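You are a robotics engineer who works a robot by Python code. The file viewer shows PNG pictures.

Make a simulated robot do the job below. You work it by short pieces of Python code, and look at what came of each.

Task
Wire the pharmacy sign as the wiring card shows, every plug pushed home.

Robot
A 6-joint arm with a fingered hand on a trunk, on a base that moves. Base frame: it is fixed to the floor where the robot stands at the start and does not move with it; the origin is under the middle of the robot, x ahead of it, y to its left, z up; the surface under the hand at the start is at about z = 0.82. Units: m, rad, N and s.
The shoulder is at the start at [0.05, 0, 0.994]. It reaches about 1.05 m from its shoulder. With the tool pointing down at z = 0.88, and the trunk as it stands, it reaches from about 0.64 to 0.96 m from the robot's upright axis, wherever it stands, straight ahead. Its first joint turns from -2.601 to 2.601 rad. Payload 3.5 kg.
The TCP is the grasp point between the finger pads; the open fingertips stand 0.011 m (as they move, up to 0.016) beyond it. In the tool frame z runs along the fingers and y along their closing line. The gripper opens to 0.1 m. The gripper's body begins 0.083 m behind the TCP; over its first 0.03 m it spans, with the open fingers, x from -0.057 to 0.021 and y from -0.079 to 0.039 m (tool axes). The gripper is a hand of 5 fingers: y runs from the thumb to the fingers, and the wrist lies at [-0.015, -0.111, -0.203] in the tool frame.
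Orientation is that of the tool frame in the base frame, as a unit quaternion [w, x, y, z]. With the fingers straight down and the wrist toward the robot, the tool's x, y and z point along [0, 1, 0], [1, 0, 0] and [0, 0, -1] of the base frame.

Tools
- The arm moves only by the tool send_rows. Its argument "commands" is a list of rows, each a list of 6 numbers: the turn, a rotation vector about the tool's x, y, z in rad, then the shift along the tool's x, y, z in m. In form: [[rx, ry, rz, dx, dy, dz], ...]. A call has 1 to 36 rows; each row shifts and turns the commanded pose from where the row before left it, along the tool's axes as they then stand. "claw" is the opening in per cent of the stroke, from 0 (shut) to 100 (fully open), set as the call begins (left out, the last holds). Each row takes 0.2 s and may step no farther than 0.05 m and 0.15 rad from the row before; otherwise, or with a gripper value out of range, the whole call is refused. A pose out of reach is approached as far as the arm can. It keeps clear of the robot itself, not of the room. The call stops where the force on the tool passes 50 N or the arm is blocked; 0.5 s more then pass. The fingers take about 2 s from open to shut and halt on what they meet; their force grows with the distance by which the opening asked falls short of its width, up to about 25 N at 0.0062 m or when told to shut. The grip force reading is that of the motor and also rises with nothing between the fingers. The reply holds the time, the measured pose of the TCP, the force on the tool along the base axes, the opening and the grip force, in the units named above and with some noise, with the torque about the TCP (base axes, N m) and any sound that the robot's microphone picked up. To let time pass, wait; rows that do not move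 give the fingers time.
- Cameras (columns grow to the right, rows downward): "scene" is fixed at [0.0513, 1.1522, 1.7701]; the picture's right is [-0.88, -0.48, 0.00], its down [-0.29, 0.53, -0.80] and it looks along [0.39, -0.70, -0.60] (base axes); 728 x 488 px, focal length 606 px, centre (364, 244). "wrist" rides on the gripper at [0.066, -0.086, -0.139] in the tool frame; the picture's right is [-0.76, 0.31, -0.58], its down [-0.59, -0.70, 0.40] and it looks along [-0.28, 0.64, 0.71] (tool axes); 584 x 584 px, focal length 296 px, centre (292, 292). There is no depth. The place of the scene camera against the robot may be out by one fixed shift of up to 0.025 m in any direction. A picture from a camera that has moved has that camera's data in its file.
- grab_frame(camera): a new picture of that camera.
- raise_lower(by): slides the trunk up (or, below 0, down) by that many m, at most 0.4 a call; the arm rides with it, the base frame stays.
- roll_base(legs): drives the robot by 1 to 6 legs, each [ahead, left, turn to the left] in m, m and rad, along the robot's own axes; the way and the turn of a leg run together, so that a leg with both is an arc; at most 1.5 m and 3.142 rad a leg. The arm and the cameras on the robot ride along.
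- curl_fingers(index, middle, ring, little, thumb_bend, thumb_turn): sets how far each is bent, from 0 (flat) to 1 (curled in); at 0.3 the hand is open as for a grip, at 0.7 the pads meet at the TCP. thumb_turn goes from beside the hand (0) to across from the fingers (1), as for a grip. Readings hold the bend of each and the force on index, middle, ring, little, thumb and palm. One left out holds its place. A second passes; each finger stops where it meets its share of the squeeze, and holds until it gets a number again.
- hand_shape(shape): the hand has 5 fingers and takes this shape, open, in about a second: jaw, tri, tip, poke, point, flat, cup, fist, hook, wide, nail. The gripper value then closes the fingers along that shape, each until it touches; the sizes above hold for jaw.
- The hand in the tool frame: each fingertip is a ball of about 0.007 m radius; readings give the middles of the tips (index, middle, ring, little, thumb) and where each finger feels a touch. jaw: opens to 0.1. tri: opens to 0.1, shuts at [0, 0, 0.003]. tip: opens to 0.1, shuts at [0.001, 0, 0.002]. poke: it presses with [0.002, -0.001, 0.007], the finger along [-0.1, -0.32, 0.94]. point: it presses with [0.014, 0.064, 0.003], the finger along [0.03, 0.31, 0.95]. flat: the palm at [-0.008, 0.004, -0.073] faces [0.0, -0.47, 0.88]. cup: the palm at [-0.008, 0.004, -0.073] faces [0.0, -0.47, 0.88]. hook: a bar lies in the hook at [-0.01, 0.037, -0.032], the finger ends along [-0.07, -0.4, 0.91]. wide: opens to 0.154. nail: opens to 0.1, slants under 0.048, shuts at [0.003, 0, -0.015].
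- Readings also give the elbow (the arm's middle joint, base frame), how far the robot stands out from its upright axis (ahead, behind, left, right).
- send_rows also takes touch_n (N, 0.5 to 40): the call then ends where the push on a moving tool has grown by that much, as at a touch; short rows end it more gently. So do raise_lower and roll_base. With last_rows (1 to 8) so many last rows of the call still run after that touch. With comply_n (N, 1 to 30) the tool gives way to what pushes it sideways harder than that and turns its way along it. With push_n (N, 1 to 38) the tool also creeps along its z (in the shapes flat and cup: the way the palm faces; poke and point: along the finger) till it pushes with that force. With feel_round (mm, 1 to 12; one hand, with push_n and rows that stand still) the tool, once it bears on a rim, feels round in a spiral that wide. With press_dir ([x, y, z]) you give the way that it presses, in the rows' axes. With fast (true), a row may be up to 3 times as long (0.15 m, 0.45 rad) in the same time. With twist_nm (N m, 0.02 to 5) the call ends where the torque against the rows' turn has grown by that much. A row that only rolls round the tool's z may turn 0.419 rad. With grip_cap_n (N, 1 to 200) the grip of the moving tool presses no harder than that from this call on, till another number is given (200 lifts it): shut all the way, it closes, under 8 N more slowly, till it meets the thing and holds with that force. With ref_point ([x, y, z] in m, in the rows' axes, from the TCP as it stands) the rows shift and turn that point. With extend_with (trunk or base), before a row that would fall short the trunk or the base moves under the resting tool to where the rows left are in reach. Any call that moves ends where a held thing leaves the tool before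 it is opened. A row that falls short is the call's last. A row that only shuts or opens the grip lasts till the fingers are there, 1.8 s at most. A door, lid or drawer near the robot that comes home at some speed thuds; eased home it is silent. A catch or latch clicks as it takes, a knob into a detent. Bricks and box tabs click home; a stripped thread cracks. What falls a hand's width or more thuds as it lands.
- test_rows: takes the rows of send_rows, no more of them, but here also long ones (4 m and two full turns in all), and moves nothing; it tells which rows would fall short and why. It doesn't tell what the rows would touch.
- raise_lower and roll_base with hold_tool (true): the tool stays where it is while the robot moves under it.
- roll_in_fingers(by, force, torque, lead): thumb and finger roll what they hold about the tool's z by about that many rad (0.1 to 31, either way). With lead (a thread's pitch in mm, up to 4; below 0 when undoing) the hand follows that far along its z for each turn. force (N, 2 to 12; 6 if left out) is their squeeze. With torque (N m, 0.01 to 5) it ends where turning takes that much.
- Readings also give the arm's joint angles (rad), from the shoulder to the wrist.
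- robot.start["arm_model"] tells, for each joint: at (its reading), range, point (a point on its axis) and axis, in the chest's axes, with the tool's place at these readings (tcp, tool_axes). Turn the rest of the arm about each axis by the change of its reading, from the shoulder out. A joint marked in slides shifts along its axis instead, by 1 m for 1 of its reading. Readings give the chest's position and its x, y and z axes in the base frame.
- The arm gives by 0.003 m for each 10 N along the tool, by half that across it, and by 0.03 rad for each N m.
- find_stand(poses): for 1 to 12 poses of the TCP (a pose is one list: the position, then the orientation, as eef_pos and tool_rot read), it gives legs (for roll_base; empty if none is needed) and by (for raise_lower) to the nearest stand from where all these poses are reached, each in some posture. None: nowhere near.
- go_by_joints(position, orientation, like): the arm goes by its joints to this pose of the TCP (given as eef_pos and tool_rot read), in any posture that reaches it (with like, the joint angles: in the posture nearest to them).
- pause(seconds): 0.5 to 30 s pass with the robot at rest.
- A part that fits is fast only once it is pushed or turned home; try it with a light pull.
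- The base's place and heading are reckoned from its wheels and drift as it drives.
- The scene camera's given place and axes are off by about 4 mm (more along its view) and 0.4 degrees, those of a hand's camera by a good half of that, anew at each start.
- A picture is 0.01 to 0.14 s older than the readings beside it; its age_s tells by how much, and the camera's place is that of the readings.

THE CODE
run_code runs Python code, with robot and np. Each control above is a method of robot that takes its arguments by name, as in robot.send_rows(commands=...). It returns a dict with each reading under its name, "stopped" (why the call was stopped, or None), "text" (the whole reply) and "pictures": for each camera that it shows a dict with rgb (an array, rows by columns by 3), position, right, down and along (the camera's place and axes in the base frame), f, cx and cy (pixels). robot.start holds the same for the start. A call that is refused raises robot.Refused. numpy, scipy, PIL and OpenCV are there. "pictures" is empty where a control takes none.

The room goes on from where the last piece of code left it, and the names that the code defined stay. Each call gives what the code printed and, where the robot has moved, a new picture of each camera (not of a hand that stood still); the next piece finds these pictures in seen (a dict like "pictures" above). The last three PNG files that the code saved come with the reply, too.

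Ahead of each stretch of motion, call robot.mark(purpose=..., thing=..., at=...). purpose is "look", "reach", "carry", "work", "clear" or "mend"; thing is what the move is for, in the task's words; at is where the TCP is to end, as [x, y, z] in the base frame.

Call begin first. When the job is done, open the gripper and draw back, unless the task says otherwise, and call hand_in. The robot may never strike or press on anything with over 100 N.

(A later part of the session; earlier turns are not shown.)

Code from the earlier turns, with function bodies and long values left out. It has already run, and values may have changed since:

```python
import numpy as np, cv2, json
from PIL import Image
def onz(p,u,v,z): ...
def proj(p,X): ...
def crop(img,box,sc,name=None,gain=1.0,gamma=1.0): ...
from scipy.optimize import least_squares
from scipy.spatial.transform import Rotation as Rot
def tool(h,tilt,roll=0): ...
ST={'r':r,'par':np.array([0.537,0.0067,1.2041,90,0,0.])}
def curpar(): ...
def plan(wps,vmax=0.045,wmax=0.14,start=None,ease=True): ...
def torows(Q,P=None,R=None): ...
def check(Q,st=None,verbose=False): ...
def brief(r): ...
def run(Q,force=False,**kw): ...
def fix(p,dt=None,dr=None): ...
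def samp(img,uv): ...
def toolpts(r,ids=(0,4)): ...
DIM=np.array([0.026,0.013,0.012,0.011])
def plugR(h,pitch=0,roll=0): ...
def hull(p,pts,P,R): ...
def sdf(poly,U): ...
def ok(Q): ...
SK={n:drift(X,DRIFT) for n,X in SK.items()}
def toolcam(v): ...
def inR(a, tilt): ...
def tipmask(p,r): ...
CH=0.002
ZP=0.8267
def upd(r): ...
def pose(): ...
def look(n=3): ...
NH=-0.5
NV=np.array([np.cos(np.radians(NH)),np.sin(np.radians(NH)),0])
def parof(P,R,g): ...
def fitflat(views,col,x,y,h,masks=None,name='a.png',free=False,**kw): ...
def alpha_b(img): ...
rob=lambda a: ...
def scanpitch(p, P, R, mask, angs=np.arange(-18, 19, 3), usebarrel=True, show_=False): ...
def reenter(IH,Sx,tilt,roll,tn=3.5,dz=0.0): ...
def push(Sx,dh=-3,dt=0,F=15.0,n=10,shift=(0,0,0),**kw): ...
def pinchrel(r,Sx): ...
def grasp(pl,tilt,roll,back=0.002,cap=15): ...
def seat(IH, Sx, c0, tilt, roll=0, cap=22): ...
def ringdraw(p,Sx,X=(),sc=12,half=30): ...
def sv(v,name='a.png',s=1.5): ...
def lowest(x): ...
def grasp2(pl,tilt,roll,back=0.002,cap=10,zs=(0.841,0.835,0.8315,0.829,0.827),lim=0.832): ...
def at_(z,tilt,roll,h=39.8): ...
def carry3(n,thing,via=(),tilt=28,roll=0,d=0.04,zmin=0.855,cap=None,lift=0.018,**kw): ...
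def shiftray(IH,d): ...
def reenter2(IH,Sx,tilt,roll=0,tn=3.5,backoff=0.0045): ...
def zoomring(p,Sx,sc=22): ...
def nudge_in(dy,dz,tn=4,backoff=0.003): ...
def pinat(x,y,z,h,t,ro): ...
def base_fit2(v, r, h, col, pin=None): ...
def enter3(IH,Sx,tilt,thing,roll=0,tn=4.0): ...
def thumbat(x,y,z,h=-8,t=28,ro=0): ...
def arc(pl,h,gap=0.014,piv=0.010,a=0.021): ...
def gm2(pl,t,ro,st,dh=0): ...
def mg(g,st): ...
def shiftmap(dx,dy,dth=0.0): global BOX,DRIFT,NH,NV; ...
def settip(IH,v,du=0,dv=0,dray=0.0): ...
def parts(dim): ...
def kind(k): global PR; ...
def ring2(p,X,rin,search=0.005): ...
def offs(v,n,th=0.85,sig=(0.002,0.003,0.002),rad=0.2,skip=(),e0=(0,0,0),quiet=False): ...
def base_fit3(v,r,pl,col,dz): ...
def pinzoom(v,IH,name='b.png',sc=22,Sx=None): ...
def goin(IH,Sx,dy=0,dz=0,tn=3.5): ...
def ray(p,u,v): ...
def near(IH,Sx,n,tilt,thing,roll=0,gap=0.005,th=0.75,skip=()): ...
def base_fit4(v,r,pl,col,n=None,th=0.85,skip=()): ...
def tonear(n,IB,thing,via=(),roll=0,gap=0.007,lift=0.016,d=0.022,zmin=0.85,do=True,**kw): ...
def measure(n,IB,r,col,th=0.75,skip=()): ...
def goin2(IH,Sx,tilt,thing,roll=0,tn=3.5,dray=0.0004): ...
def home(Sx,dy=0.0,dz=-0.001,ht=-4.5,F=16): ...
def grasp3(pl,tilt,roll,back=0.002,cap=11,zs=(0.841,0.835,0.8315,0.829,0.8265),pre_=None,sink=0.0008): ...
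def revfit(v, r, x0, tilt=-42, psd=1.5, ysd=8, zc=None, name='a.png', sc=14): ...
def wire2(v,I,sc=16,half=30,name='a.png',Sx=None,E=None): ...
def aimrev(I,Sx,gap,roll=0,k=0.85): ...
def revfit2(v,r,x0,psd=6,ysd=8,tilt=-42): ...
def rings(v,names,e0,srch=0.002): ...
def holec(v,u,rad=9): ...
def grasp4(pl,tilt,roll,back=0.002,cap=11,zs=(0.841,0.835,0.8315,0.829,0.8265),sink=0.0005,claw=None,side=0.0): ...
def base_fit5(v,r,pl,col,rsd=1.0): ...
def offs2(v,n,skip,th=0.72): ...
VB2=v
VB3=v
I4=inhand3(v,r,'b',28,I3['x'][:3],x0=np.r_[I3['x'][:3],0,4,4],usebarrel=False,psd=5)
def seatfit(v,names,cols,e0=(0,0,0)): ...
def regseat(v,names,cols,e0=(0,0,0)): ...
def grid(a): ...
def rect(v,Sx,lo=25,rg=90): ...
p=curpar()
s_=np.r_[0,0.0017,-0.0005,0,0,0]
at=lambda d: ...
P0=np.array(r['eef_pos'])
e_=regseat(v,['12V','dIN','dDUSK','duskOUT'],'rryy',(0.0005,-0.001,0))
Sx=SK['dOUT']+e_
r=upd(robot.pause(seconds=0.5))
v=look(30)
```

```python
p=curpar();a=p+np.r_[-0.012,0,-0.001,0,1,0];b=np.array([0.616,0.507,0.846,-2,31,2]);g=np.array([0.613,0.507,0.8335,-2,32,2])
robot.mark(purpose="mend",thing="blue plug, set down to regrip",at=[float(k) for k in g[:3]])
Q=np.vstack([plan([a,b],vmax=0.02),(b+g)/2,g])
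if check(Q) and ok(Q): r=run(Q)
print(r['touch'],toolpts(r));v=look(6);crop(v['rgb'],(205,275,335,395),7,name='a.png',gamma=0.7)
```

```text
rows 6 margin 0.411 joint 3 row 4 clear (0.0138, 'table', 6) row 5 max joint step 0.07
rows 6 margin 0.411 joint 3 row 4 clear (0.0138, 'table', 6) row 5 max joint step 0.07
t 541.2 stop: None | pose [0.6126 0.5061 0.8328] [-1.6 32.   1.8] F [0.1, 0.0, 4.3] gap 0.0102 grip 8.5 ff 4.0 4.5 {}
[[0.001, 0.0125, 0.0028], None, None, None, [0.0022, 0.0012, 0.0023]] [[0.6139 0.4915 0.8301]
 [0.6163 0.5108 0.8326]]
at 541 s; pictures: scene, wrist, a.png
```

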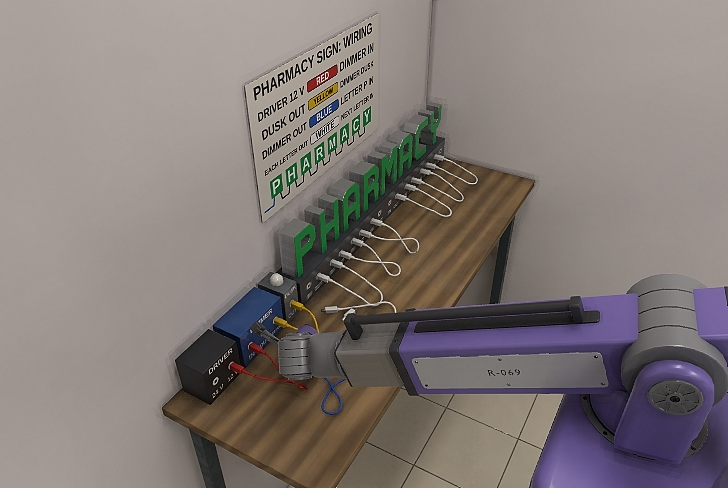

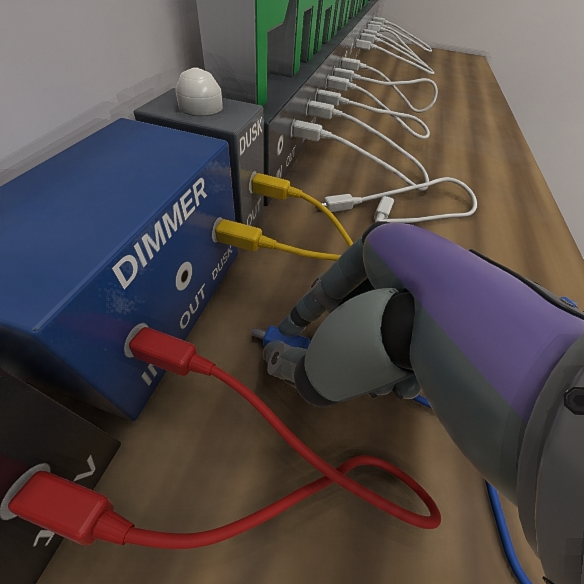

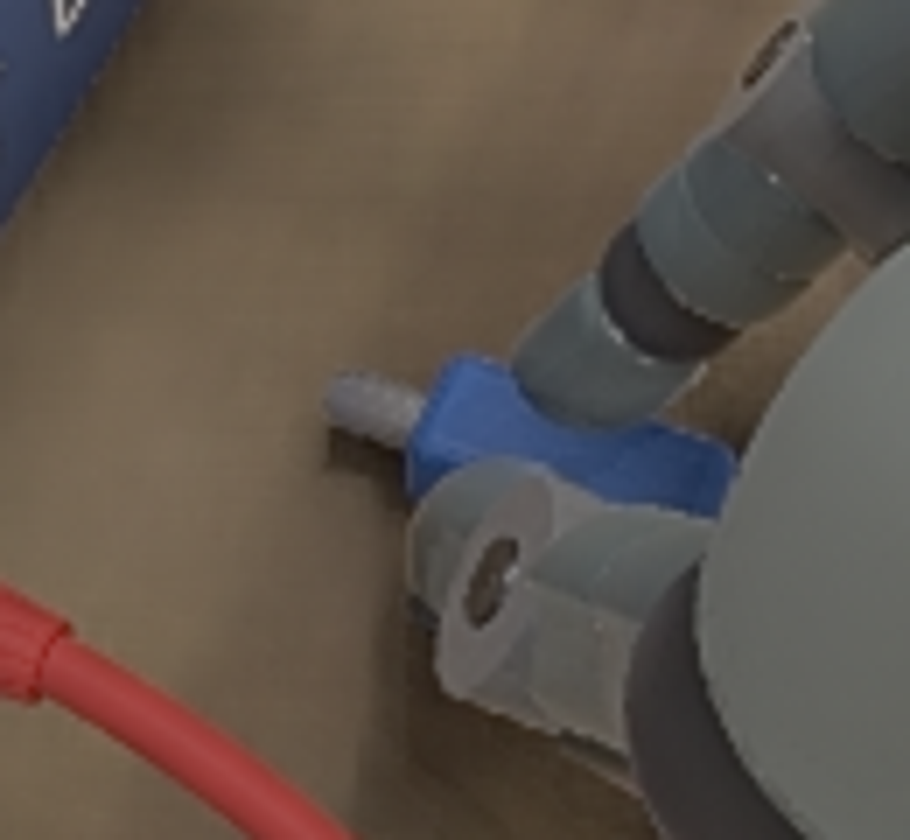

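```python
p=curpar();a=p+np.r_[-0.001,-0.001,0.003,0,0,0];b=p+np.r_[-0.005,-0.004,0.014,0,-2,0]
rows=torows(np.array([p,a,b]));rows[0]=[0.0]*6
r=upd(robot.send_rows(commands=rows,claw=27));ST['par']=b;brief(r)
v=look(12);pf=fitflat([fix(v)],'b',0.609,0.499,-6);print(onz(fix(v),568,302,ZP));e_=offs(v,'dOUT',skip=('dIN','dDUSK','duskOUT','12V'));crop(v['rgb'],(140,230,230,330),9,name='b.png')
```

```text
t 543.8 stop: None | pose [0.6077 0.5014 0.8467] [-1.7 30.   1.9] F [-0.3, -0.6, -0.2] gap 0.0268 grip 0.0 ff 0.1 0.0 {}
flat [0.6154 0.4972 0.8267] [0.8 0.  0. ]
[0.3968 0.3695 0.8267]
dOUT offset mm [ 1.1 -1.  -0.1] sd [0.3 0.4 0.5] {'dOUT': 0.96, 'Pin': 0.94} rms 0.35
at 544 s; pictures: scene, wrist, a.png, b.png
```

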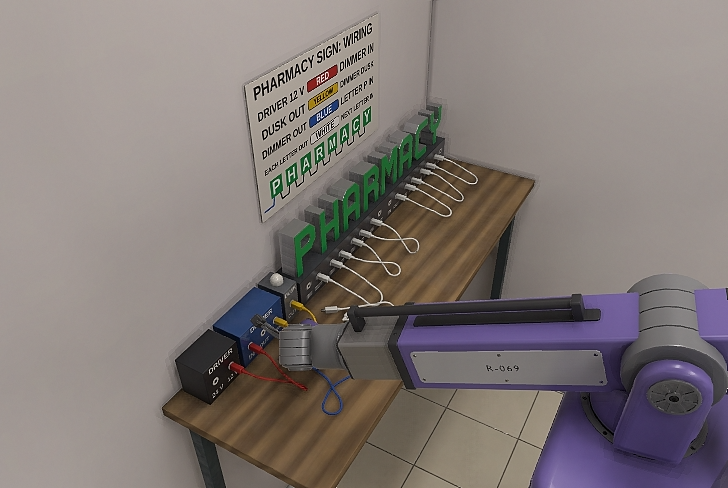

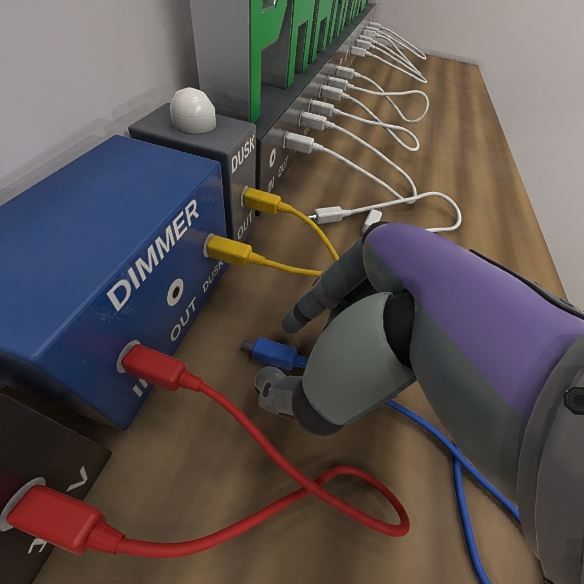

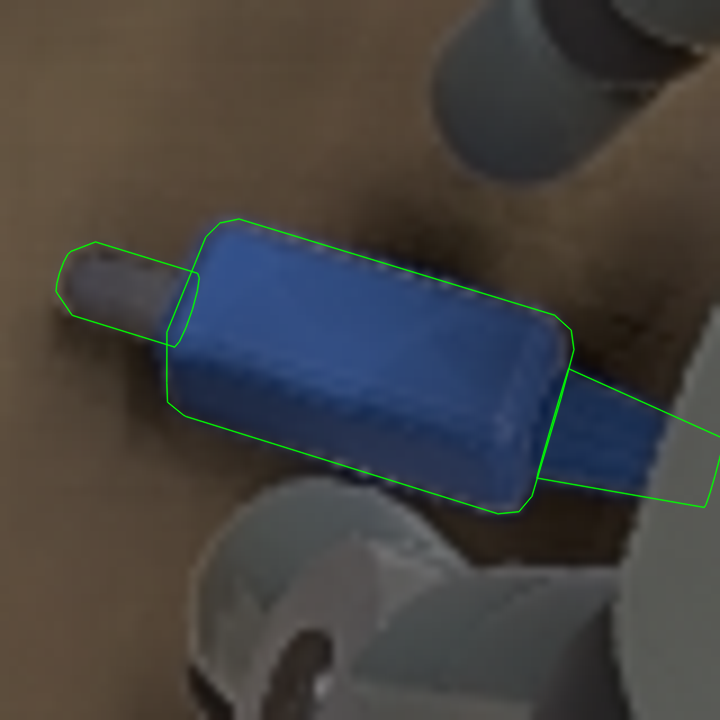

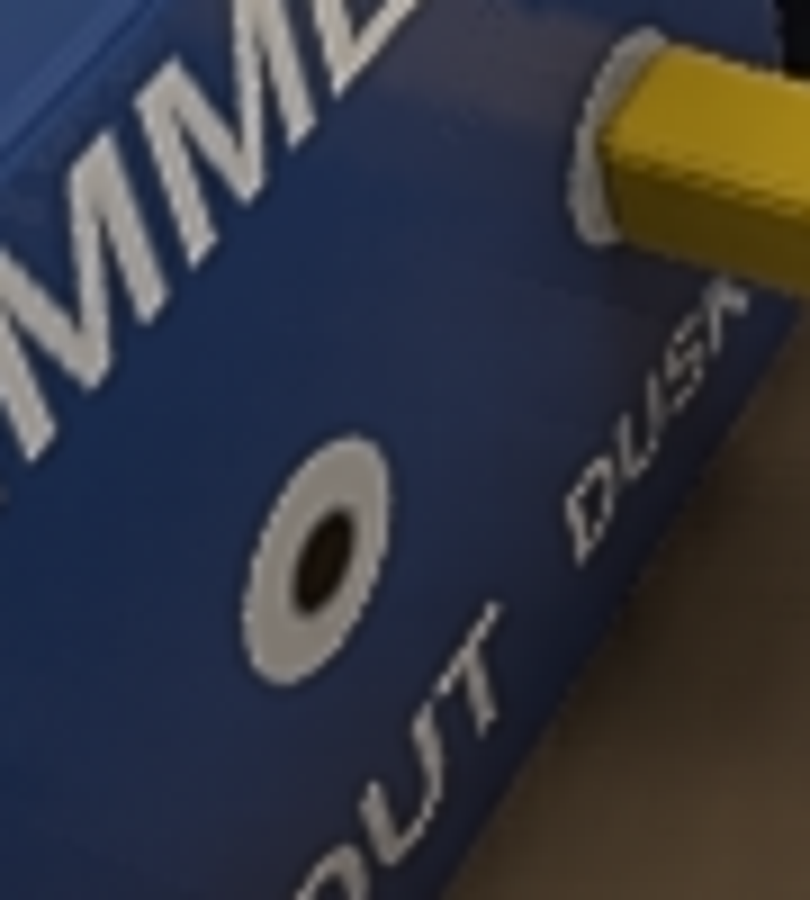

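```python
robot.mark(purpose="mend",thing="blue plug, gripped anew",at=[0.610,0.498,0.832])
r,vg=grasp4(pf,31,2.0,back=0.003,cap=11,side=0.0,sink=0.0008,zs=(0.838,0.834,0.8315,0.829,0.8265));v=look(16);IB=base_fit5(v,r,pf,'b');_=pinzoom(v,IB);VT=v
```

```text
rows 5 margin 0.362 joint 3 row 0 clear (0.0104, 'table', 6) row 4 max joint step 0.01
t 545.6 stop: stopped in row 5: the force on the tool changed by as much as was asked; the commanded pose now lies on the row's line, as far along as the tool got | pose [0.6095 0.4976 0.832 ] [ 0.6 31.1  1.7] F [-0.2, 0.2, -0.5] gap 0.0268 grip 0.1 ff 0.4 0.0 {}
tips [0.8278 0.8306]
t 547.7 stop: None | pose [0.6103 0.4978 0.8319] [ 0.6 31.   1.7] F [0.3, 1.0, 1.2] gap 0.0126 grip 6.0 ff 6.6 8.0 {}
[[0.0007, 0.0122, 0.0032], None, None, None, [0.0005, -0.0016, 0.0045]] [0.0007, 0.016, 0.0028] [0.0024, -0.0066, 0.0029]
on table: c [2.1 6.6 5.9] tip [22.1  6.3 17.9] ypr [ 0.8  0.1 -1.9] pinch in plug [-2.   1.9  2.4] dz -1.3
at 548 s; pictures: scene, wrist, a.png, b.png
```

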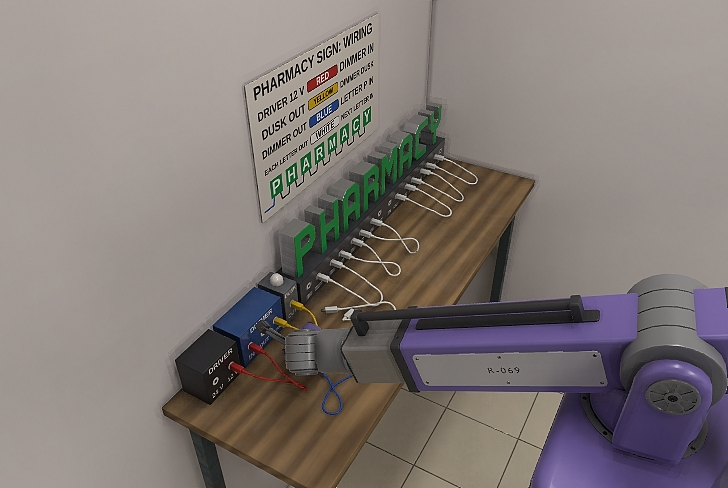

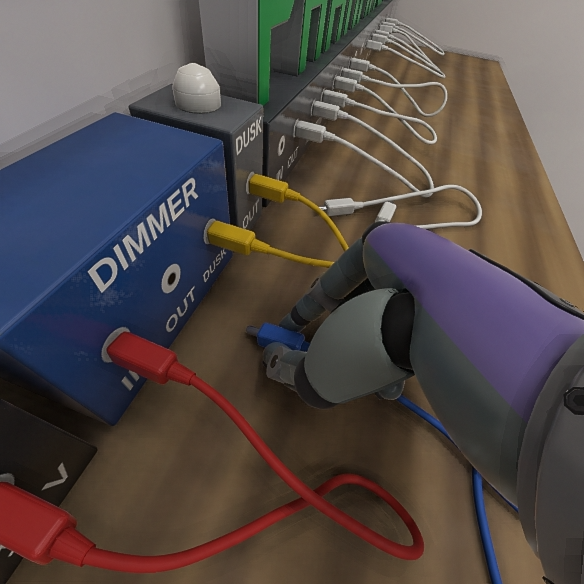

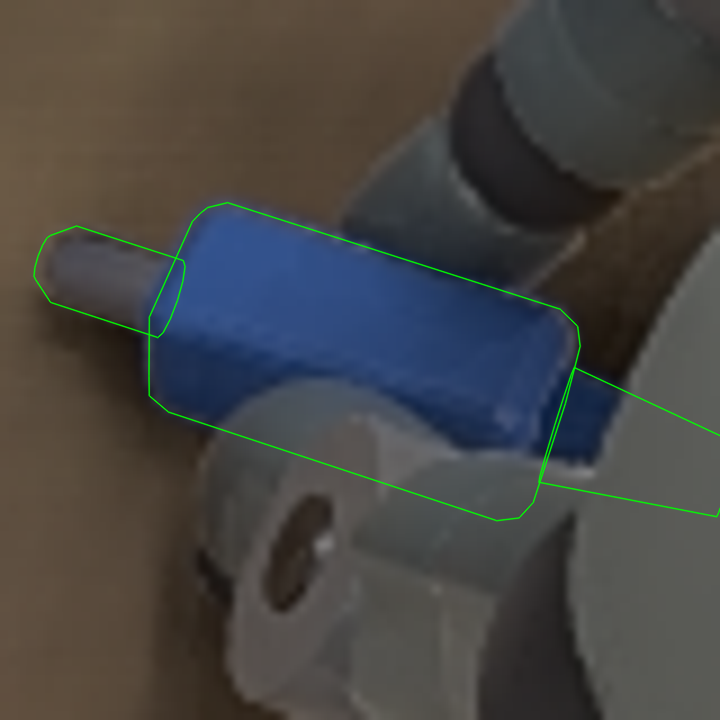

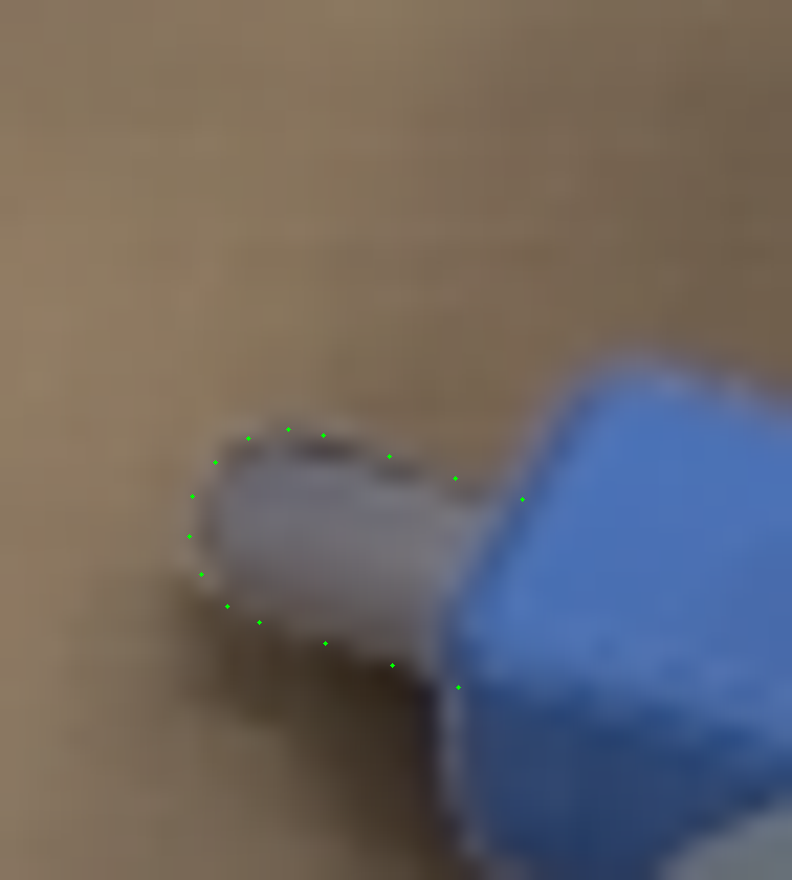

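```python
print(CH)
e_=offs(v,'dOUT',skip=('dIN','dDUSK','duskOUT','12V'));Pt,Rt=pose();p=toolcam(v);mask=tipmask(p,r)
out=scanpitch(p,IB['x'][:3],IB['R'],mask,np.arange(-21,10,3),usebarrel=False)
for o in out[::2]:
    Rw=Rt@o[3];a_=Rot.from_matrix(Rw).as_euler('ZYX',degrees=True)*[1,-1,1];print(o[0],round(o[1],1),np.round(o[2]*1000,1),np.round(a_,1),'lowest point over table mm',round(((Pt+Rt@o[2])[2]+(parts(DIM)[0]@Rw.T)[:,2].min()-e_[2]-0.8207)*1000,1))
A=[np.array(crop(VV['rgb'],(235,312,320,365),11,gamma=0.6,gain=1.4)) for VV in (vg,v)];Image.fromarray(np.vstack(A)).save('b.png')
```

```text
0.002
dOUT offset mm [ 0.6 -0.5  0.6] sd [1.1 1.  1.6] {'dOUT': 0.96} rms 0.20
scan {-21: np.float64(17.9), -18: np.float64(11.5), -15: np.float64(6.7), -12: np.float64(3.5), -9: np.float64(1.2), -6: np.float64(0.2), -3: np.float64(0.1), 0: np.float64(0.3), 3: np.float64(0.0), 6: np.float64(0.1), 9: np.float64(0.6)}
-21 49.4 [2.2 6.7 5.9] [ -9.1 -18.1  -1.5] lowest point over table mm -4.3
-15 38.2 [2.2 6.7 5.9] [ -5.9 -12.9  -0.6] lowest point over table mm -3.3
-9 32.7 [2.2 6.7 5.9] [-2.9 -7.7 -0. ] lowest point over table mm -2.3
-3 31.6 [2.1 6.7 5.9] [-0.  -2.4  0.4] lowest point over table mm -1.3
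3 31.5 [2.1 6.7 5.9] [2.8 2.8 0.4] lowest point over table mm -1.4
9 32.1 [2.  6.7 5.9] [5.7 8.1 0. ] lowest point over table mm -2.4
at 548 s; pictures: b.png
```

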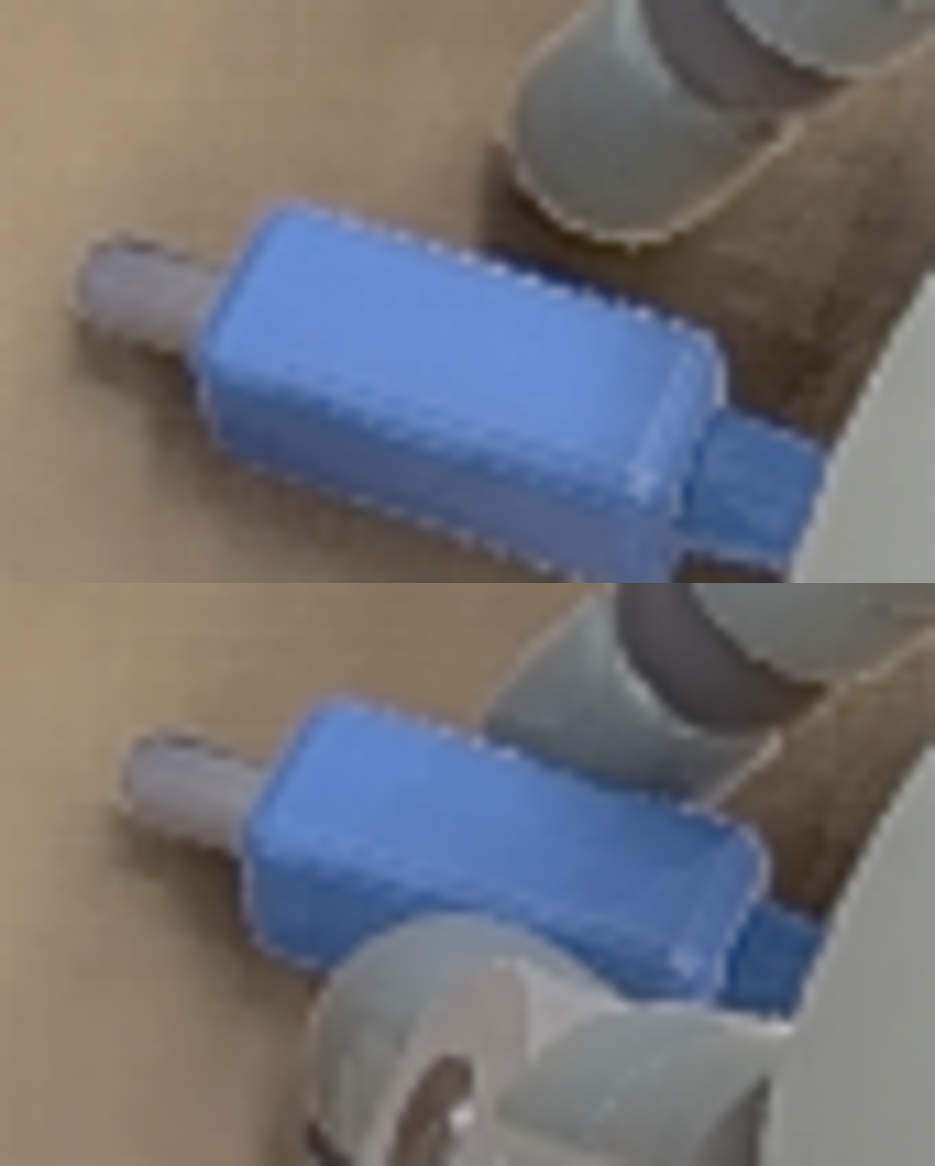

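```python
def chroma(v):
    a=np.asarray(v['rgb'],float);return (a[...,2]-a[...,0])/(a.sum(2)+10)
def rbox(n=5):
    L,W,H=DIM[:3]/2-CH;u=np.array([[np.cos(a)*np.cos(b),np.sin(a)*np.cos(b),np.sin(b)] for a in np.linspace(0,np.pi/2,n) for b in np.linspace(0,np.pi/2,n)])
    return np.vstack([(np.array([L,W,H])+CH*u)*[a,b,c] for a in(1,-1) for b in(1,-1) for c in(1,-1)])
RB=rbox()
def cedges(v,p,P,R,mask,thr=0.10,rng=4):
    C=chroma(v);hb=hull(p,RB,P,R);hs=hull(p,parts(DIM)[1],P,R);d=np.r_[0,np.cumsum(np.linalg.norm(np.diff(np.vstack([hb,hb[:1]]),axis=0),axis=1))];H2=np.vstack([hb,hb[:1]]);out=[]
    at=lambda s:np.array([np.interp(s%d[-1],d,H2[:,k]) for k in(0,1)])
    for s in np.arange(0,d[-1],0.8):
        c=at(s);e=at(s+1)-at(s-1);e/=np.linalg.norm(e);n=np.array([e[1],-e[0]]);k=np.arange(-rng,rng+.01,0.1);L_=c+k[:,None]*n
        if sdf(hs,c[None])[0]<2.5 or (mask is not None and mask[L_[:,1].astype(int),L_[:,0].astype(int)].any()): continue
        g=samp(C,L_);hi,lo=g[:8].mean(),g[-8:].mean()
        if hi<0.15 or lo>0.08: continue
        i=np.where(g>(hi+lo)/2)[0].max();out.append(L_[i])
    return np.array(out)
def cfit(v,mask,x0,tilt,name=None,taus=np.arange(-18,13,3)):
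    p=toolcam(v);x=np.array(x0,float);E=cedges(v,p,x[:3],inR(x[3:],tilt),mask);R=inR(x[3:],tilt);P=x[:3]
    vw=(p['position']-P)/np.linalg.norm(p['position']-P);ax=np.cross(R[:,0],vw);ax/=np.linalg.norm(ax);e2=np.cross(vw,ax);res=[]
    for a in taus:
        Ra=Rot.from_rotvec(ax*np.radians(a)).as_matrix()@R
        ps=lambda y:(P+ax*y[0]*0.001+e2*y[1]*0.001,Rot.from_rotvec(vw*y[2]*0.02).as_matrix()@Ra@Rot.from_rotvec([y[3]*0.05,0,0]).as_matrix())
        o=least_squares(lambda y:np.r_[(sdf(hull(p,RB,*ps(y)),E)-y[4])/0.3,y[3]/4,y[4]/0.4],np.zeros(5)+1e-3,loss='soft_l1',diff_step=None,max_nfev=15);res.append((a,o.cost,*ps(o.x),o.x))
    b=min(res,key=lambda k:k[1]);print({int(k[0]):round(k[1]-b[1],1) for k in res},len(E),np.round(b[4],2))
    ang=Rot.from_matrix(tool(0,tilt)@b[3]).as_euler('ZYX',degrees=True)*[1,-1,1];tp=b[2]+b[3][:,0]*(DIM[0]/2+DIM[3]);print('c',np.round(b[2]*1000,1),'ypr',np.round(ang,1),'tip',np.round(tp*1000,1))
    box=(235,312,320,372);im=np.array(crop(v['rgb'],box,11,gamma=0.6,gain=1.3)).copy();cv2.polylines(im,[np.round((hull(p,RB,b[2],b[3])-box[:2])*11*16).astype(np.int32)],True,(0,255,0),1,cv2.LINE_AA,4)
    for e in E: cv2.circle(im,tuple(int(k) for k in (e-box[:2])*11),2,(255,0,0),-1)
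    if name: Image.fromarray(im).save(name)
    return dict(x=np.r_[b[2],ang],R=b[3],tip=tp,tilt=tilt)
Ic=cfit(v,mask,IB['x'],31,'a.png');Ig=cfit(vg,None,IB['x']+[0.002,-0.002,0,0,0,0],31,'b.png')
_=cfit(VB3,mask,I4['x'],28,'c.png')
```

```text
{-18: np.float64(11.6), -15: np.float64(6.1), -12: np.float64(1.8), -9: np.float64(0.0), -6: np.float64(1.5), -3: np.float64(7.1), 0: np.float64(15.8), 3: np.float64(24.2), 6: np.float64(30.9), 9: np.float64(39.8), 12: np.float64(33.7)} 54 [-0.12  0.12 -0.87  0.17  0.01]
c [2.1 6.5 6. ] ypr [-4.7 -7.1 -1.5] tip [20.4  8.4 20.4]
{-18: np.float64(2.2), -15: np.float64(1.4), -12: np.float64(1.4), -9: np.float64(2.7), -6: np.float64(2.6), -3: np.float64(5.2), 0: np.float64(6.4), 3: np.float64(5.1), 6: np.float64(4.8), 9: np.float64(0.8), 12: np.float64(0.0)} 22 [-2.72 -0.74 -7.58 -0.29  0.01]
c [2.7 2.3 6.8] ypr [-0.8 14.8 -2.4] tip [25.   2.6 13.2]
{-18: np.float64(8.9), -15: np.float64(25.6), -12: np.float64(20.6), -9: np.float64(12.3), -6: np.float64(4.8), -3: np.float64(1.3), 0: np.float64(0.0), 3: np.float64(1.7), 6: np.float64(5.4), 9: np.float64(7.8), 12: np.float64(9.3)} 49 [-0.14 -0.05  0.01 -2.12 -0.05]
c [0.6 5.9 5.5] ypr [ -2.3   2.1 -10.7] tip [21.5  6.8 15.7]
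at 548 s; pictures: a.png, b.png, c.png
```

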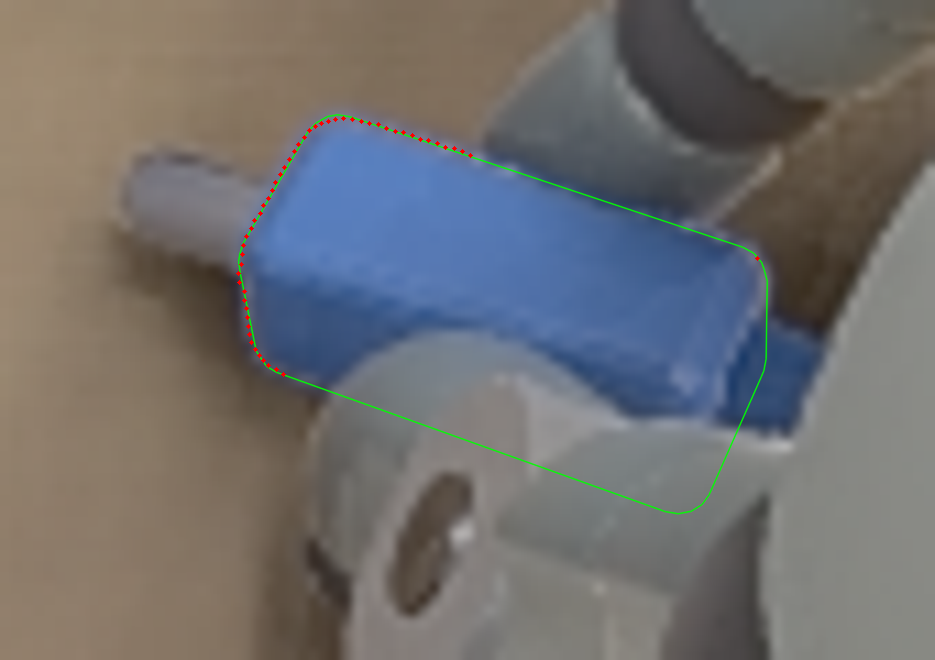

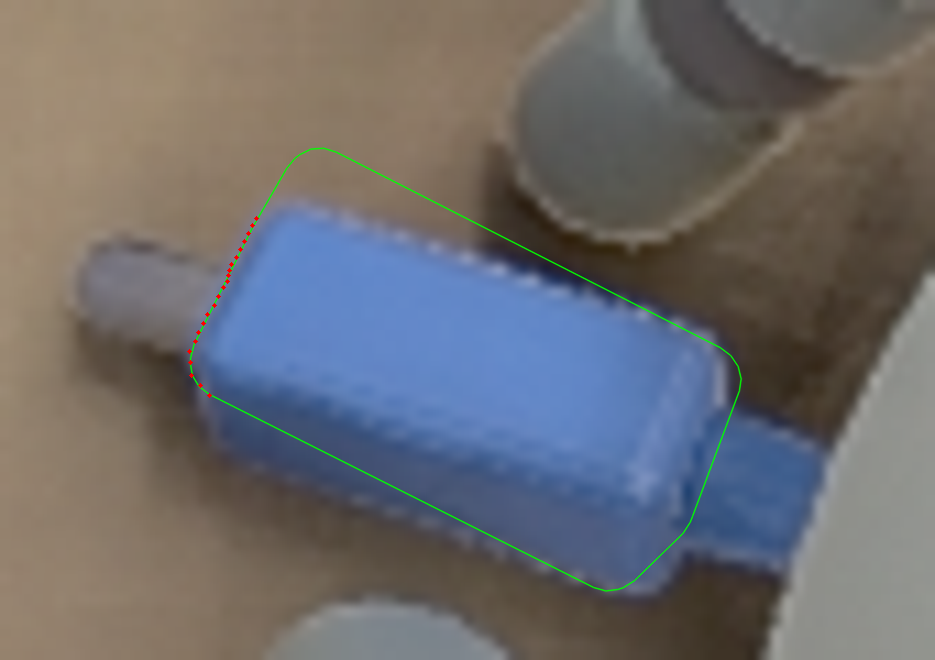

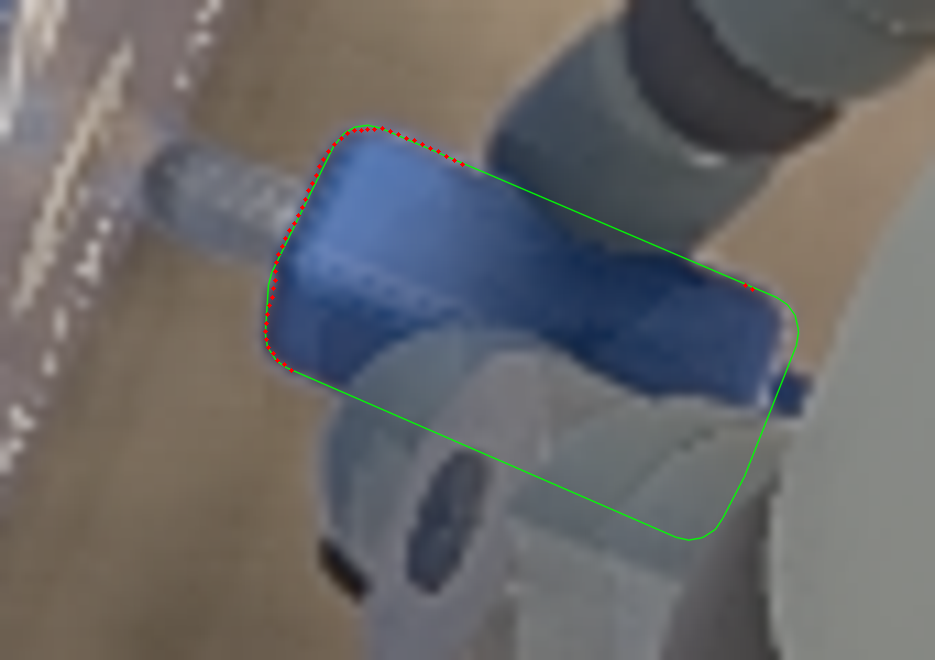

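```python
ray_=Ic['x'][:3]-p['position'];ray_/=np.linalg.norm(ray_);J=dict(Ic);J['x']=Ic['x'].copy();J['x'][:3]-=ray_*0.0023;J['tip']=Ic['tip']-ray_*0.0023;print(J['x'],J['tip'])
def aim3(I,Sx,gap,dyaw=0,dpit=0,k=1.0):
    Rp=tool(0,I['tilt']).T@plugR(I['x'][3]*k+dyaw,I['x'][4]*k+dpit,0);R=plugR(NH,0,0)@Rp.T;return parof(Sx-NV*gap-R@I['tip'],R,[0,I['tilt'],0])
g=aim3(J,SK['dOUT']+[0.0005,-0.001,0],0.006,dyaw=2,dpit=1.5);print(g);b=g-np.r_[NV*0.012,0,0,0];a=curpar();a[2]+=0.014
Q=np.vstack([a,plan([b],start=a,vmax=0.02),g-np.r_[NV*0.005,0,0,0],g-np.r_[NV*0.001,0,0,0],g])
robot.mark(purpose="carry",thing="blue plug to DIMMER OUT",at=[float(k) for k in g[:3]])
if check(Q[1:]) and ok(Q): r=run(Q,force=True)
print(r['touch'],r['fingertips'][0],r['fingertips'][4]);v=look(24);VB5=v
e_=regseat(v,['12V','dIN','dDUSK','duskOUT'],'rryy',(0.0005,-0.001,0));e1=offs(v,'dOUT',skip=('dIN','dDUSK','duskOUT','12V'),e0=e_,th=0.7)
I5=cfit(v,tipmask(toolcam(v),r),J['x'],31,'c.png');Sx=SK['dOUT']+e1;Pt,Rt=pose();print('tip-socket',np.round((Pt+Rt@I5['tip']-Sx)*1000,1));Image.fromarray(rect(v,Sx)).save('a.png');_=pinzoom(v,I5,Sx=Sx)
```

```text
[ 0.0029  0.0054  0.0042 -4.6936 -7.1175 -1.5443] [0.0212 0.0073 0.0186]
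[ 0.6421  0.5043  0.8663  2.1807 36.6113 -0.2636]
rows 5 margin 0.357 joint 3 row 0 clear (0.0319, 'boxes', 2) row 4 max joint step 0.05
rows 6 margin 0.357 joint 3 row 1 clear (0.0262, 'table', 6) row 0 max joint step 0.05
t 549.4 stop: None | pose [0.6418 0.5048 0.8668] [ 2.2 36.7 -0.3] F [-0.4, -0.6, -0.4] gap 0.0096 grip 5.4 ff 4.5 4.5 {}
[[0.0006, 0.0108, 0.0029], None, None, None, [0.0005, -0.0016, 0.0027]] [-0.0002, 0.0156, 0.0025] [0.0007, -0.0056, 0.0027]
12V [ 0.4 -0.3  1.8] [-1.9  6.5 -1.9] [ 0.34  0.06 -0.94]
dIN [ 1.2 -0.1 -0.2] [-2.5  0.2  6. ] [ 0.32 -0.3  -0.9 ]
dDUSK [ 1.4 -0.7  0.1] [ -0.3  -0.3 -12. ] [ 0.26 -0.64 -0.73]
duskOUT [ 1.7 -0.5 -0.1] [-0.6  0.4  8.7] [ 0.21 -0.77 -0.6 ]
offset [ 1.2 -0.2  0.2] [-0.2  0.1 -0.2 -0.8 -0.1  0.7  0.7  0.1]
dOUT offset mm [ 1.3 -0.5  0.1] sd [0.3 0.4 0.6] {'dOUT': 0.93, 'Pin': 0.91} rms 0.39
{-18: np.float64(26.1), -15: np.float64(21.0), -12: np.float64(16.4), -9: np.float64(12.2), -6: np.float64(7.5), -3: np.float64(3.5), 0: np.float64(0.6), 3: np.float64(0.0), 6: np.float64(2.2), 9: np.float64(6.1), 12: np.float64(12.9)} 53 [ 0.24 -0.53  4.19 -0.29 -0.56]
c [2.5 5.6 3.9] ypr [ 0.9 -7.  -2.8] tip [20.9  5.2 18.2]
tip-socket [-8.   2.4  0.6]
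grazing 21.64203121846343
at 549 s; pictures: scene, wrist, c.png, a.png, b.png
```

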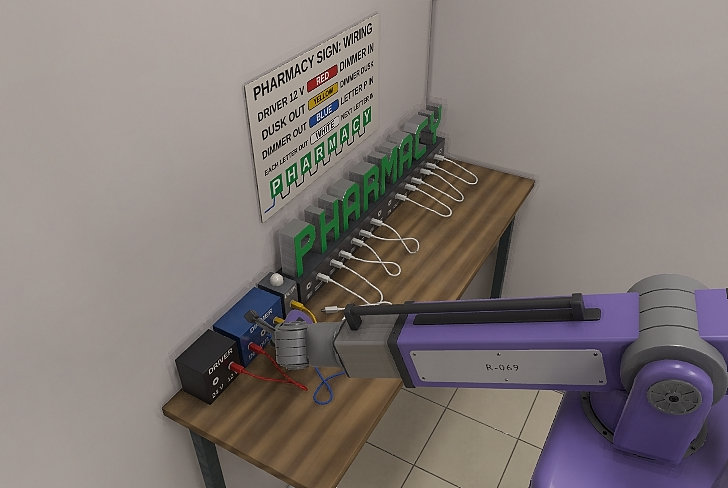

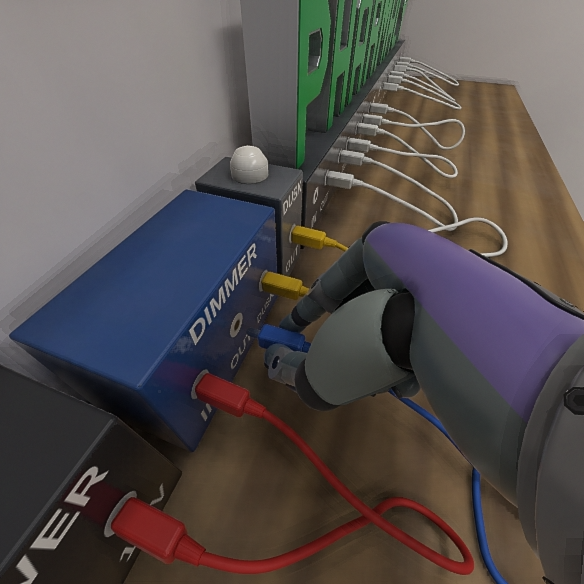

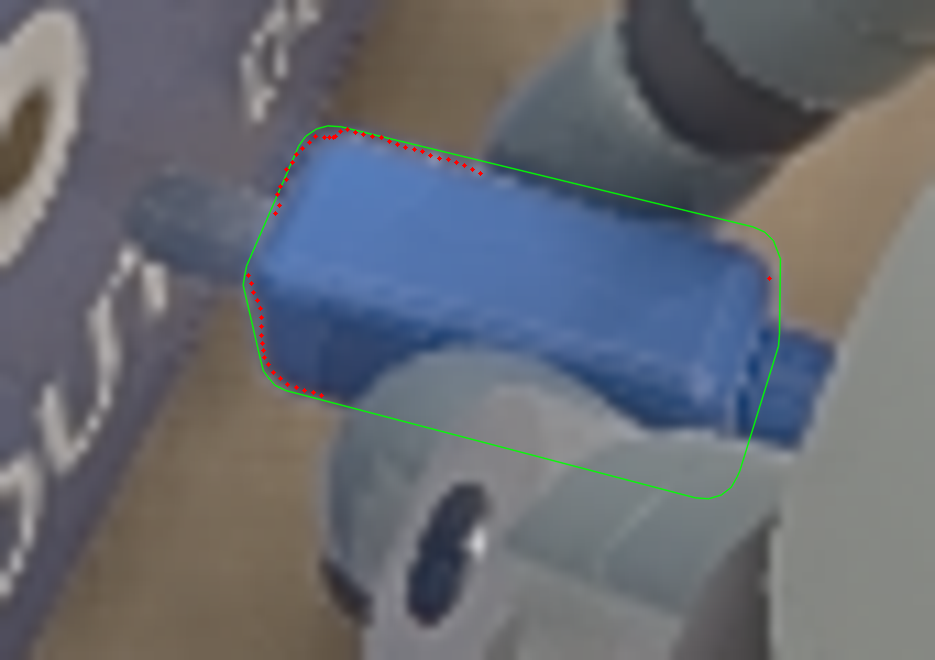

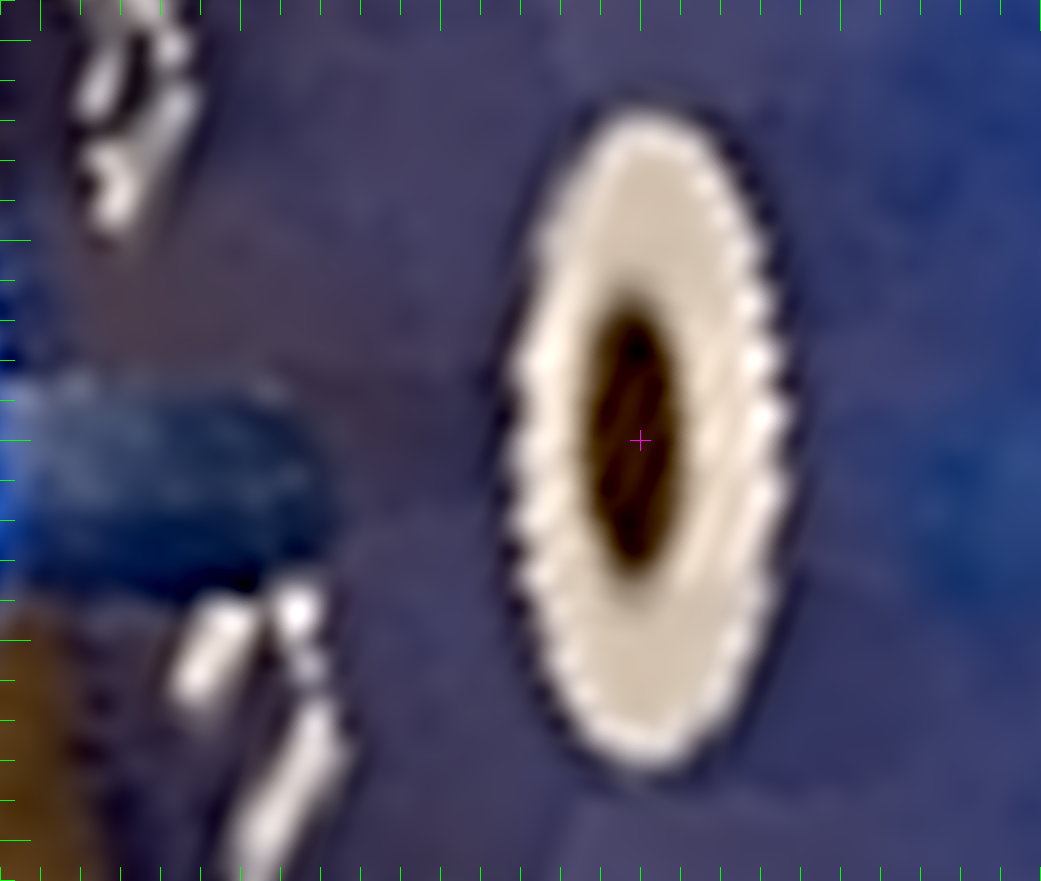

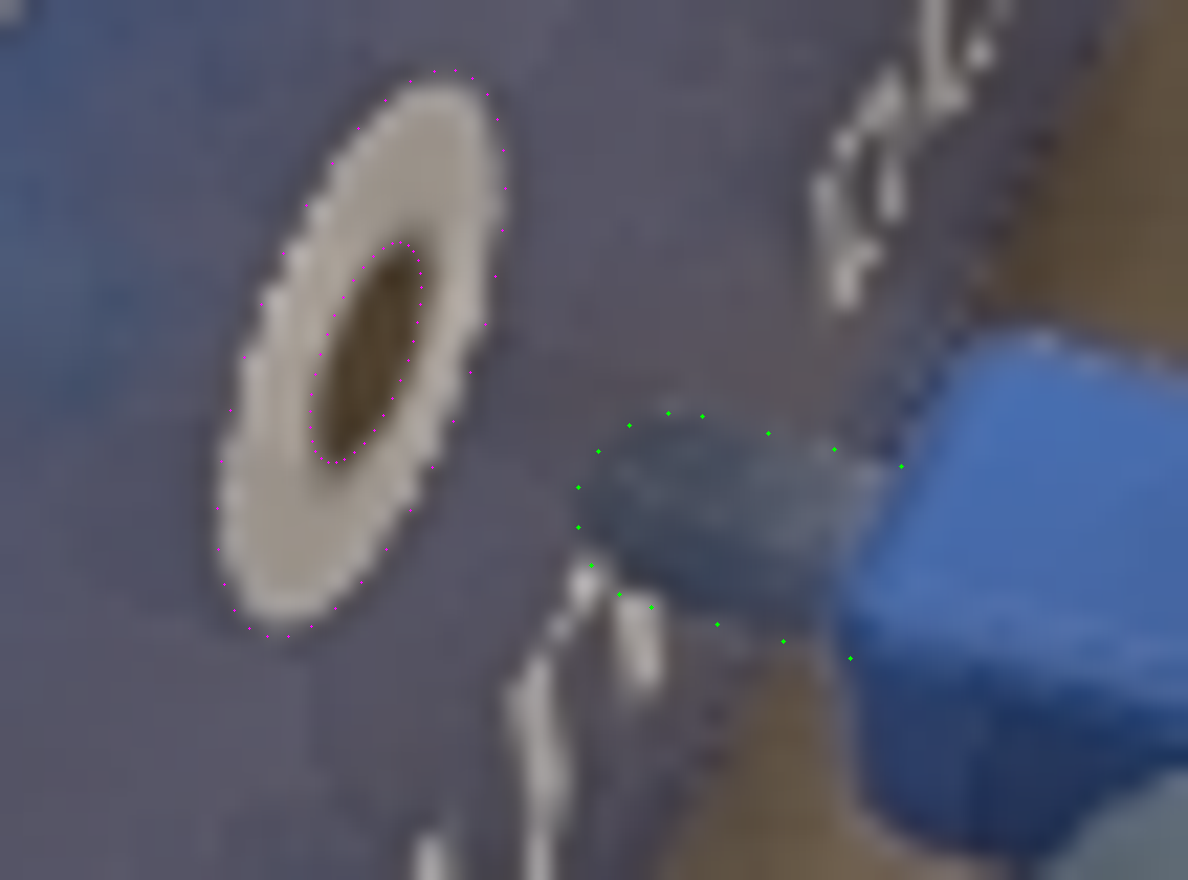

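```python
p=curpar();s_=np.r_[0,-0.0017,-0.0002,0,0,0];at=lambda d:p+s_+np.r_[NV*d,0,0,0]
robot.mark(purpose="work",thing="blue plug into DIMMER OUT",at=[float(k) for k in at(0.017)[:3]])
P0=np.array(r['eef_pos']);r=run(np.array([at(d) for d in (0.003,0.0055,0.007,0.0085,0.010,0.0118,0.0138)]),touch_n=2.8,force=True);v=look(16);print(np.round((np.array(r['eef_pos'])-P0)*1000,1),r['touch'],r['fingertips'][0],r['fingertips'][4])
e_=regseat(v,['dIN','dDUSK','duskOUT'],'ryy',(0.001,-0.0005,0));Sx=SK['dOUT']+e_;Pt,Rt=pose();print('tip - socket',np.round((Pt+Rt@I5['tip']-Sx)*1000,1));pinchrel(r,Sx);Image.fromarray(rect(v,Sx)).save('a.png')
```

```text
rows 7 margin 0.420 joint 3 row 0 clear (0.0189, 'boxes', 2) row 6 max joint step 0.00
t 551.4 stop: stopped in row 7: the force on the tool changed by as much as was asked; the commanded pose now lies on the row's line, as far along as the tool got | pose [0.65   0.504  0.8661] [ 2.2 36.7 -0.3] F [-1.6, 0.0, -0.5] gap 0.0085 grip 9.0 ff 7.9 8.3 {}
[ 8.2 -0.8 -0.7] [[0.0008, 0.0128, 0.0033], None, None, None, [0.001, 0.0, 0.0039]] [0.0009, 0.0159, 0.003] [0.0016, -0.0058, 0.0019]
dIN [ 0.9 -0.1 -0.4] [-3.1 -0.   5.3] [ 0.27 -0.29 -0.92]
dDUSK [ 1.2 -0.4 -0. ] [ -0.4  -0.1 -13. ] [ 0.22 -0.64 -0.74]
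duskOUT [ 1.7 -0.2 -0.1] [-0.6  0.4  9.3] [ 0.18 -0.77 -0.61]
offset [ 1.  -0.   0.1] [-0.7 -0.5 -0.1  0.6  1.2  0.1]
tip - socket [1.7 1.1 0.8]
pinch-socket mm [-23.   -1.    0.6]
grazing 18.8725110438003
at 551 s; pictures: scene, wrist, a.png
```

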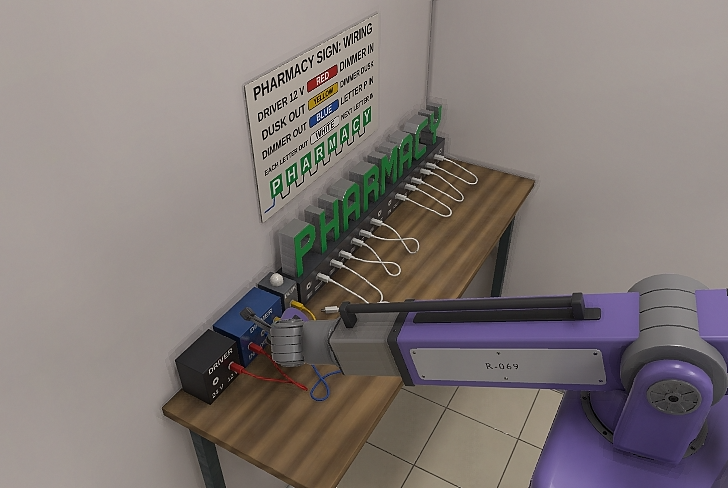

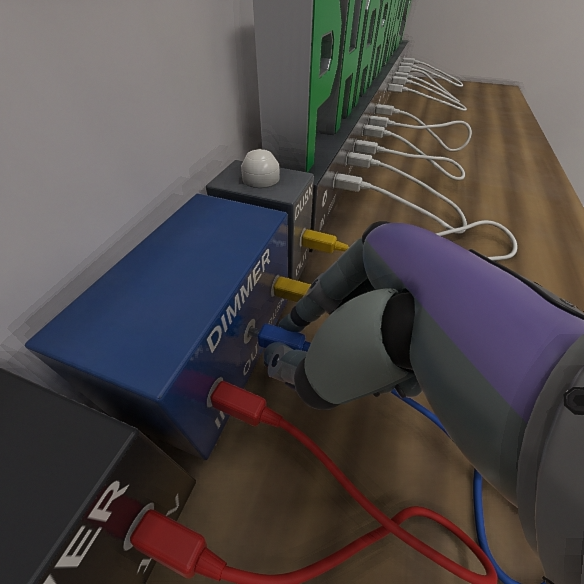

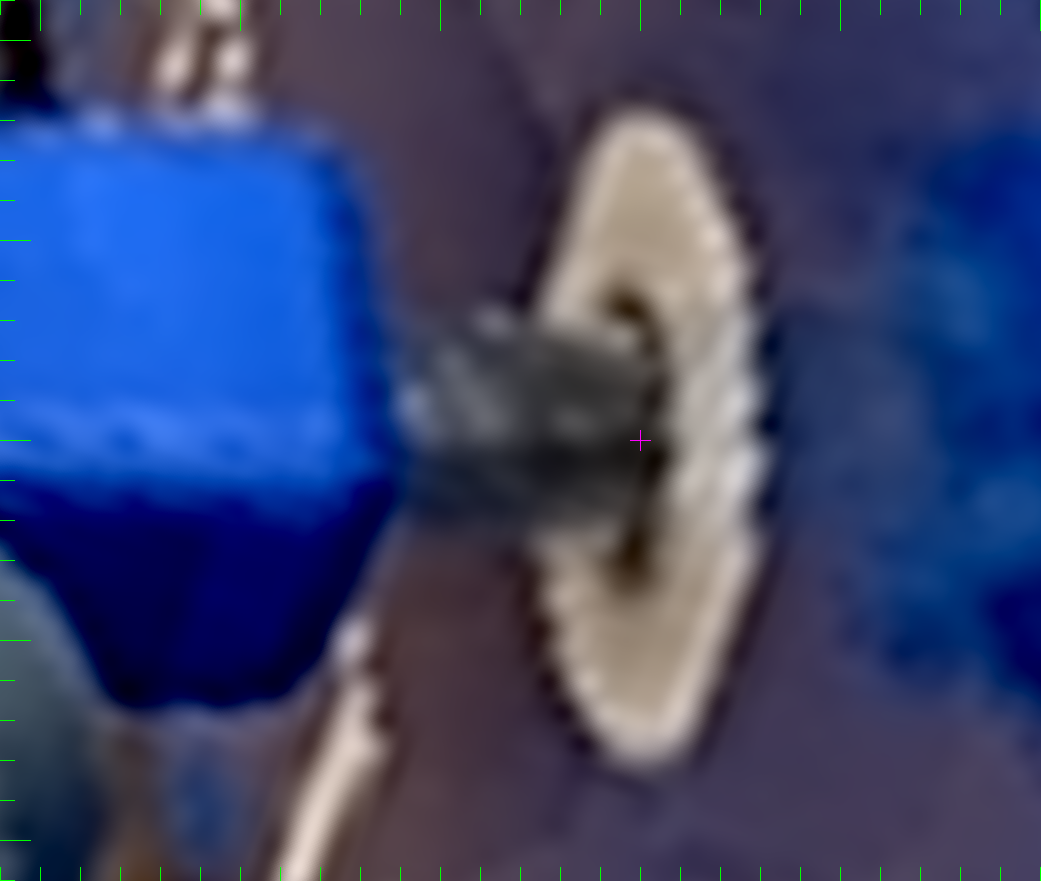

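```python
r,v,m=home(Sx,dy=0.0015,dz=0.0003,ht=-2.5);print(r.get('heard'))
```

```text
rows 10 margin 0.478 joint 3 row 0 clear (0.0242, 'boxes', 2) row 0 max joint step 0.03
t 553.7 stop: None | pose [0.6605 0.504  0.8671] [-2.6 36.7 -0.2] F [-10.4, 2.6, -0.6] gap 0.0117 grip 22.3 ff 19.5 22.7 {'mean force': [-9.0, 1.14, 0.04], 'heard': 'snap'}
pinch-socket mm [-14.5  -1.8   0.7]
[[0.0004, 0.0128, 0.0032], None, None, None, [0.0004, -0.0007, 0.0026]] [-0.0003, 0.0166, 0.0029] [0.0004, -0.0036, 0.0018]
snap
at 554 s; pictures: scene, wrist, a.png
```

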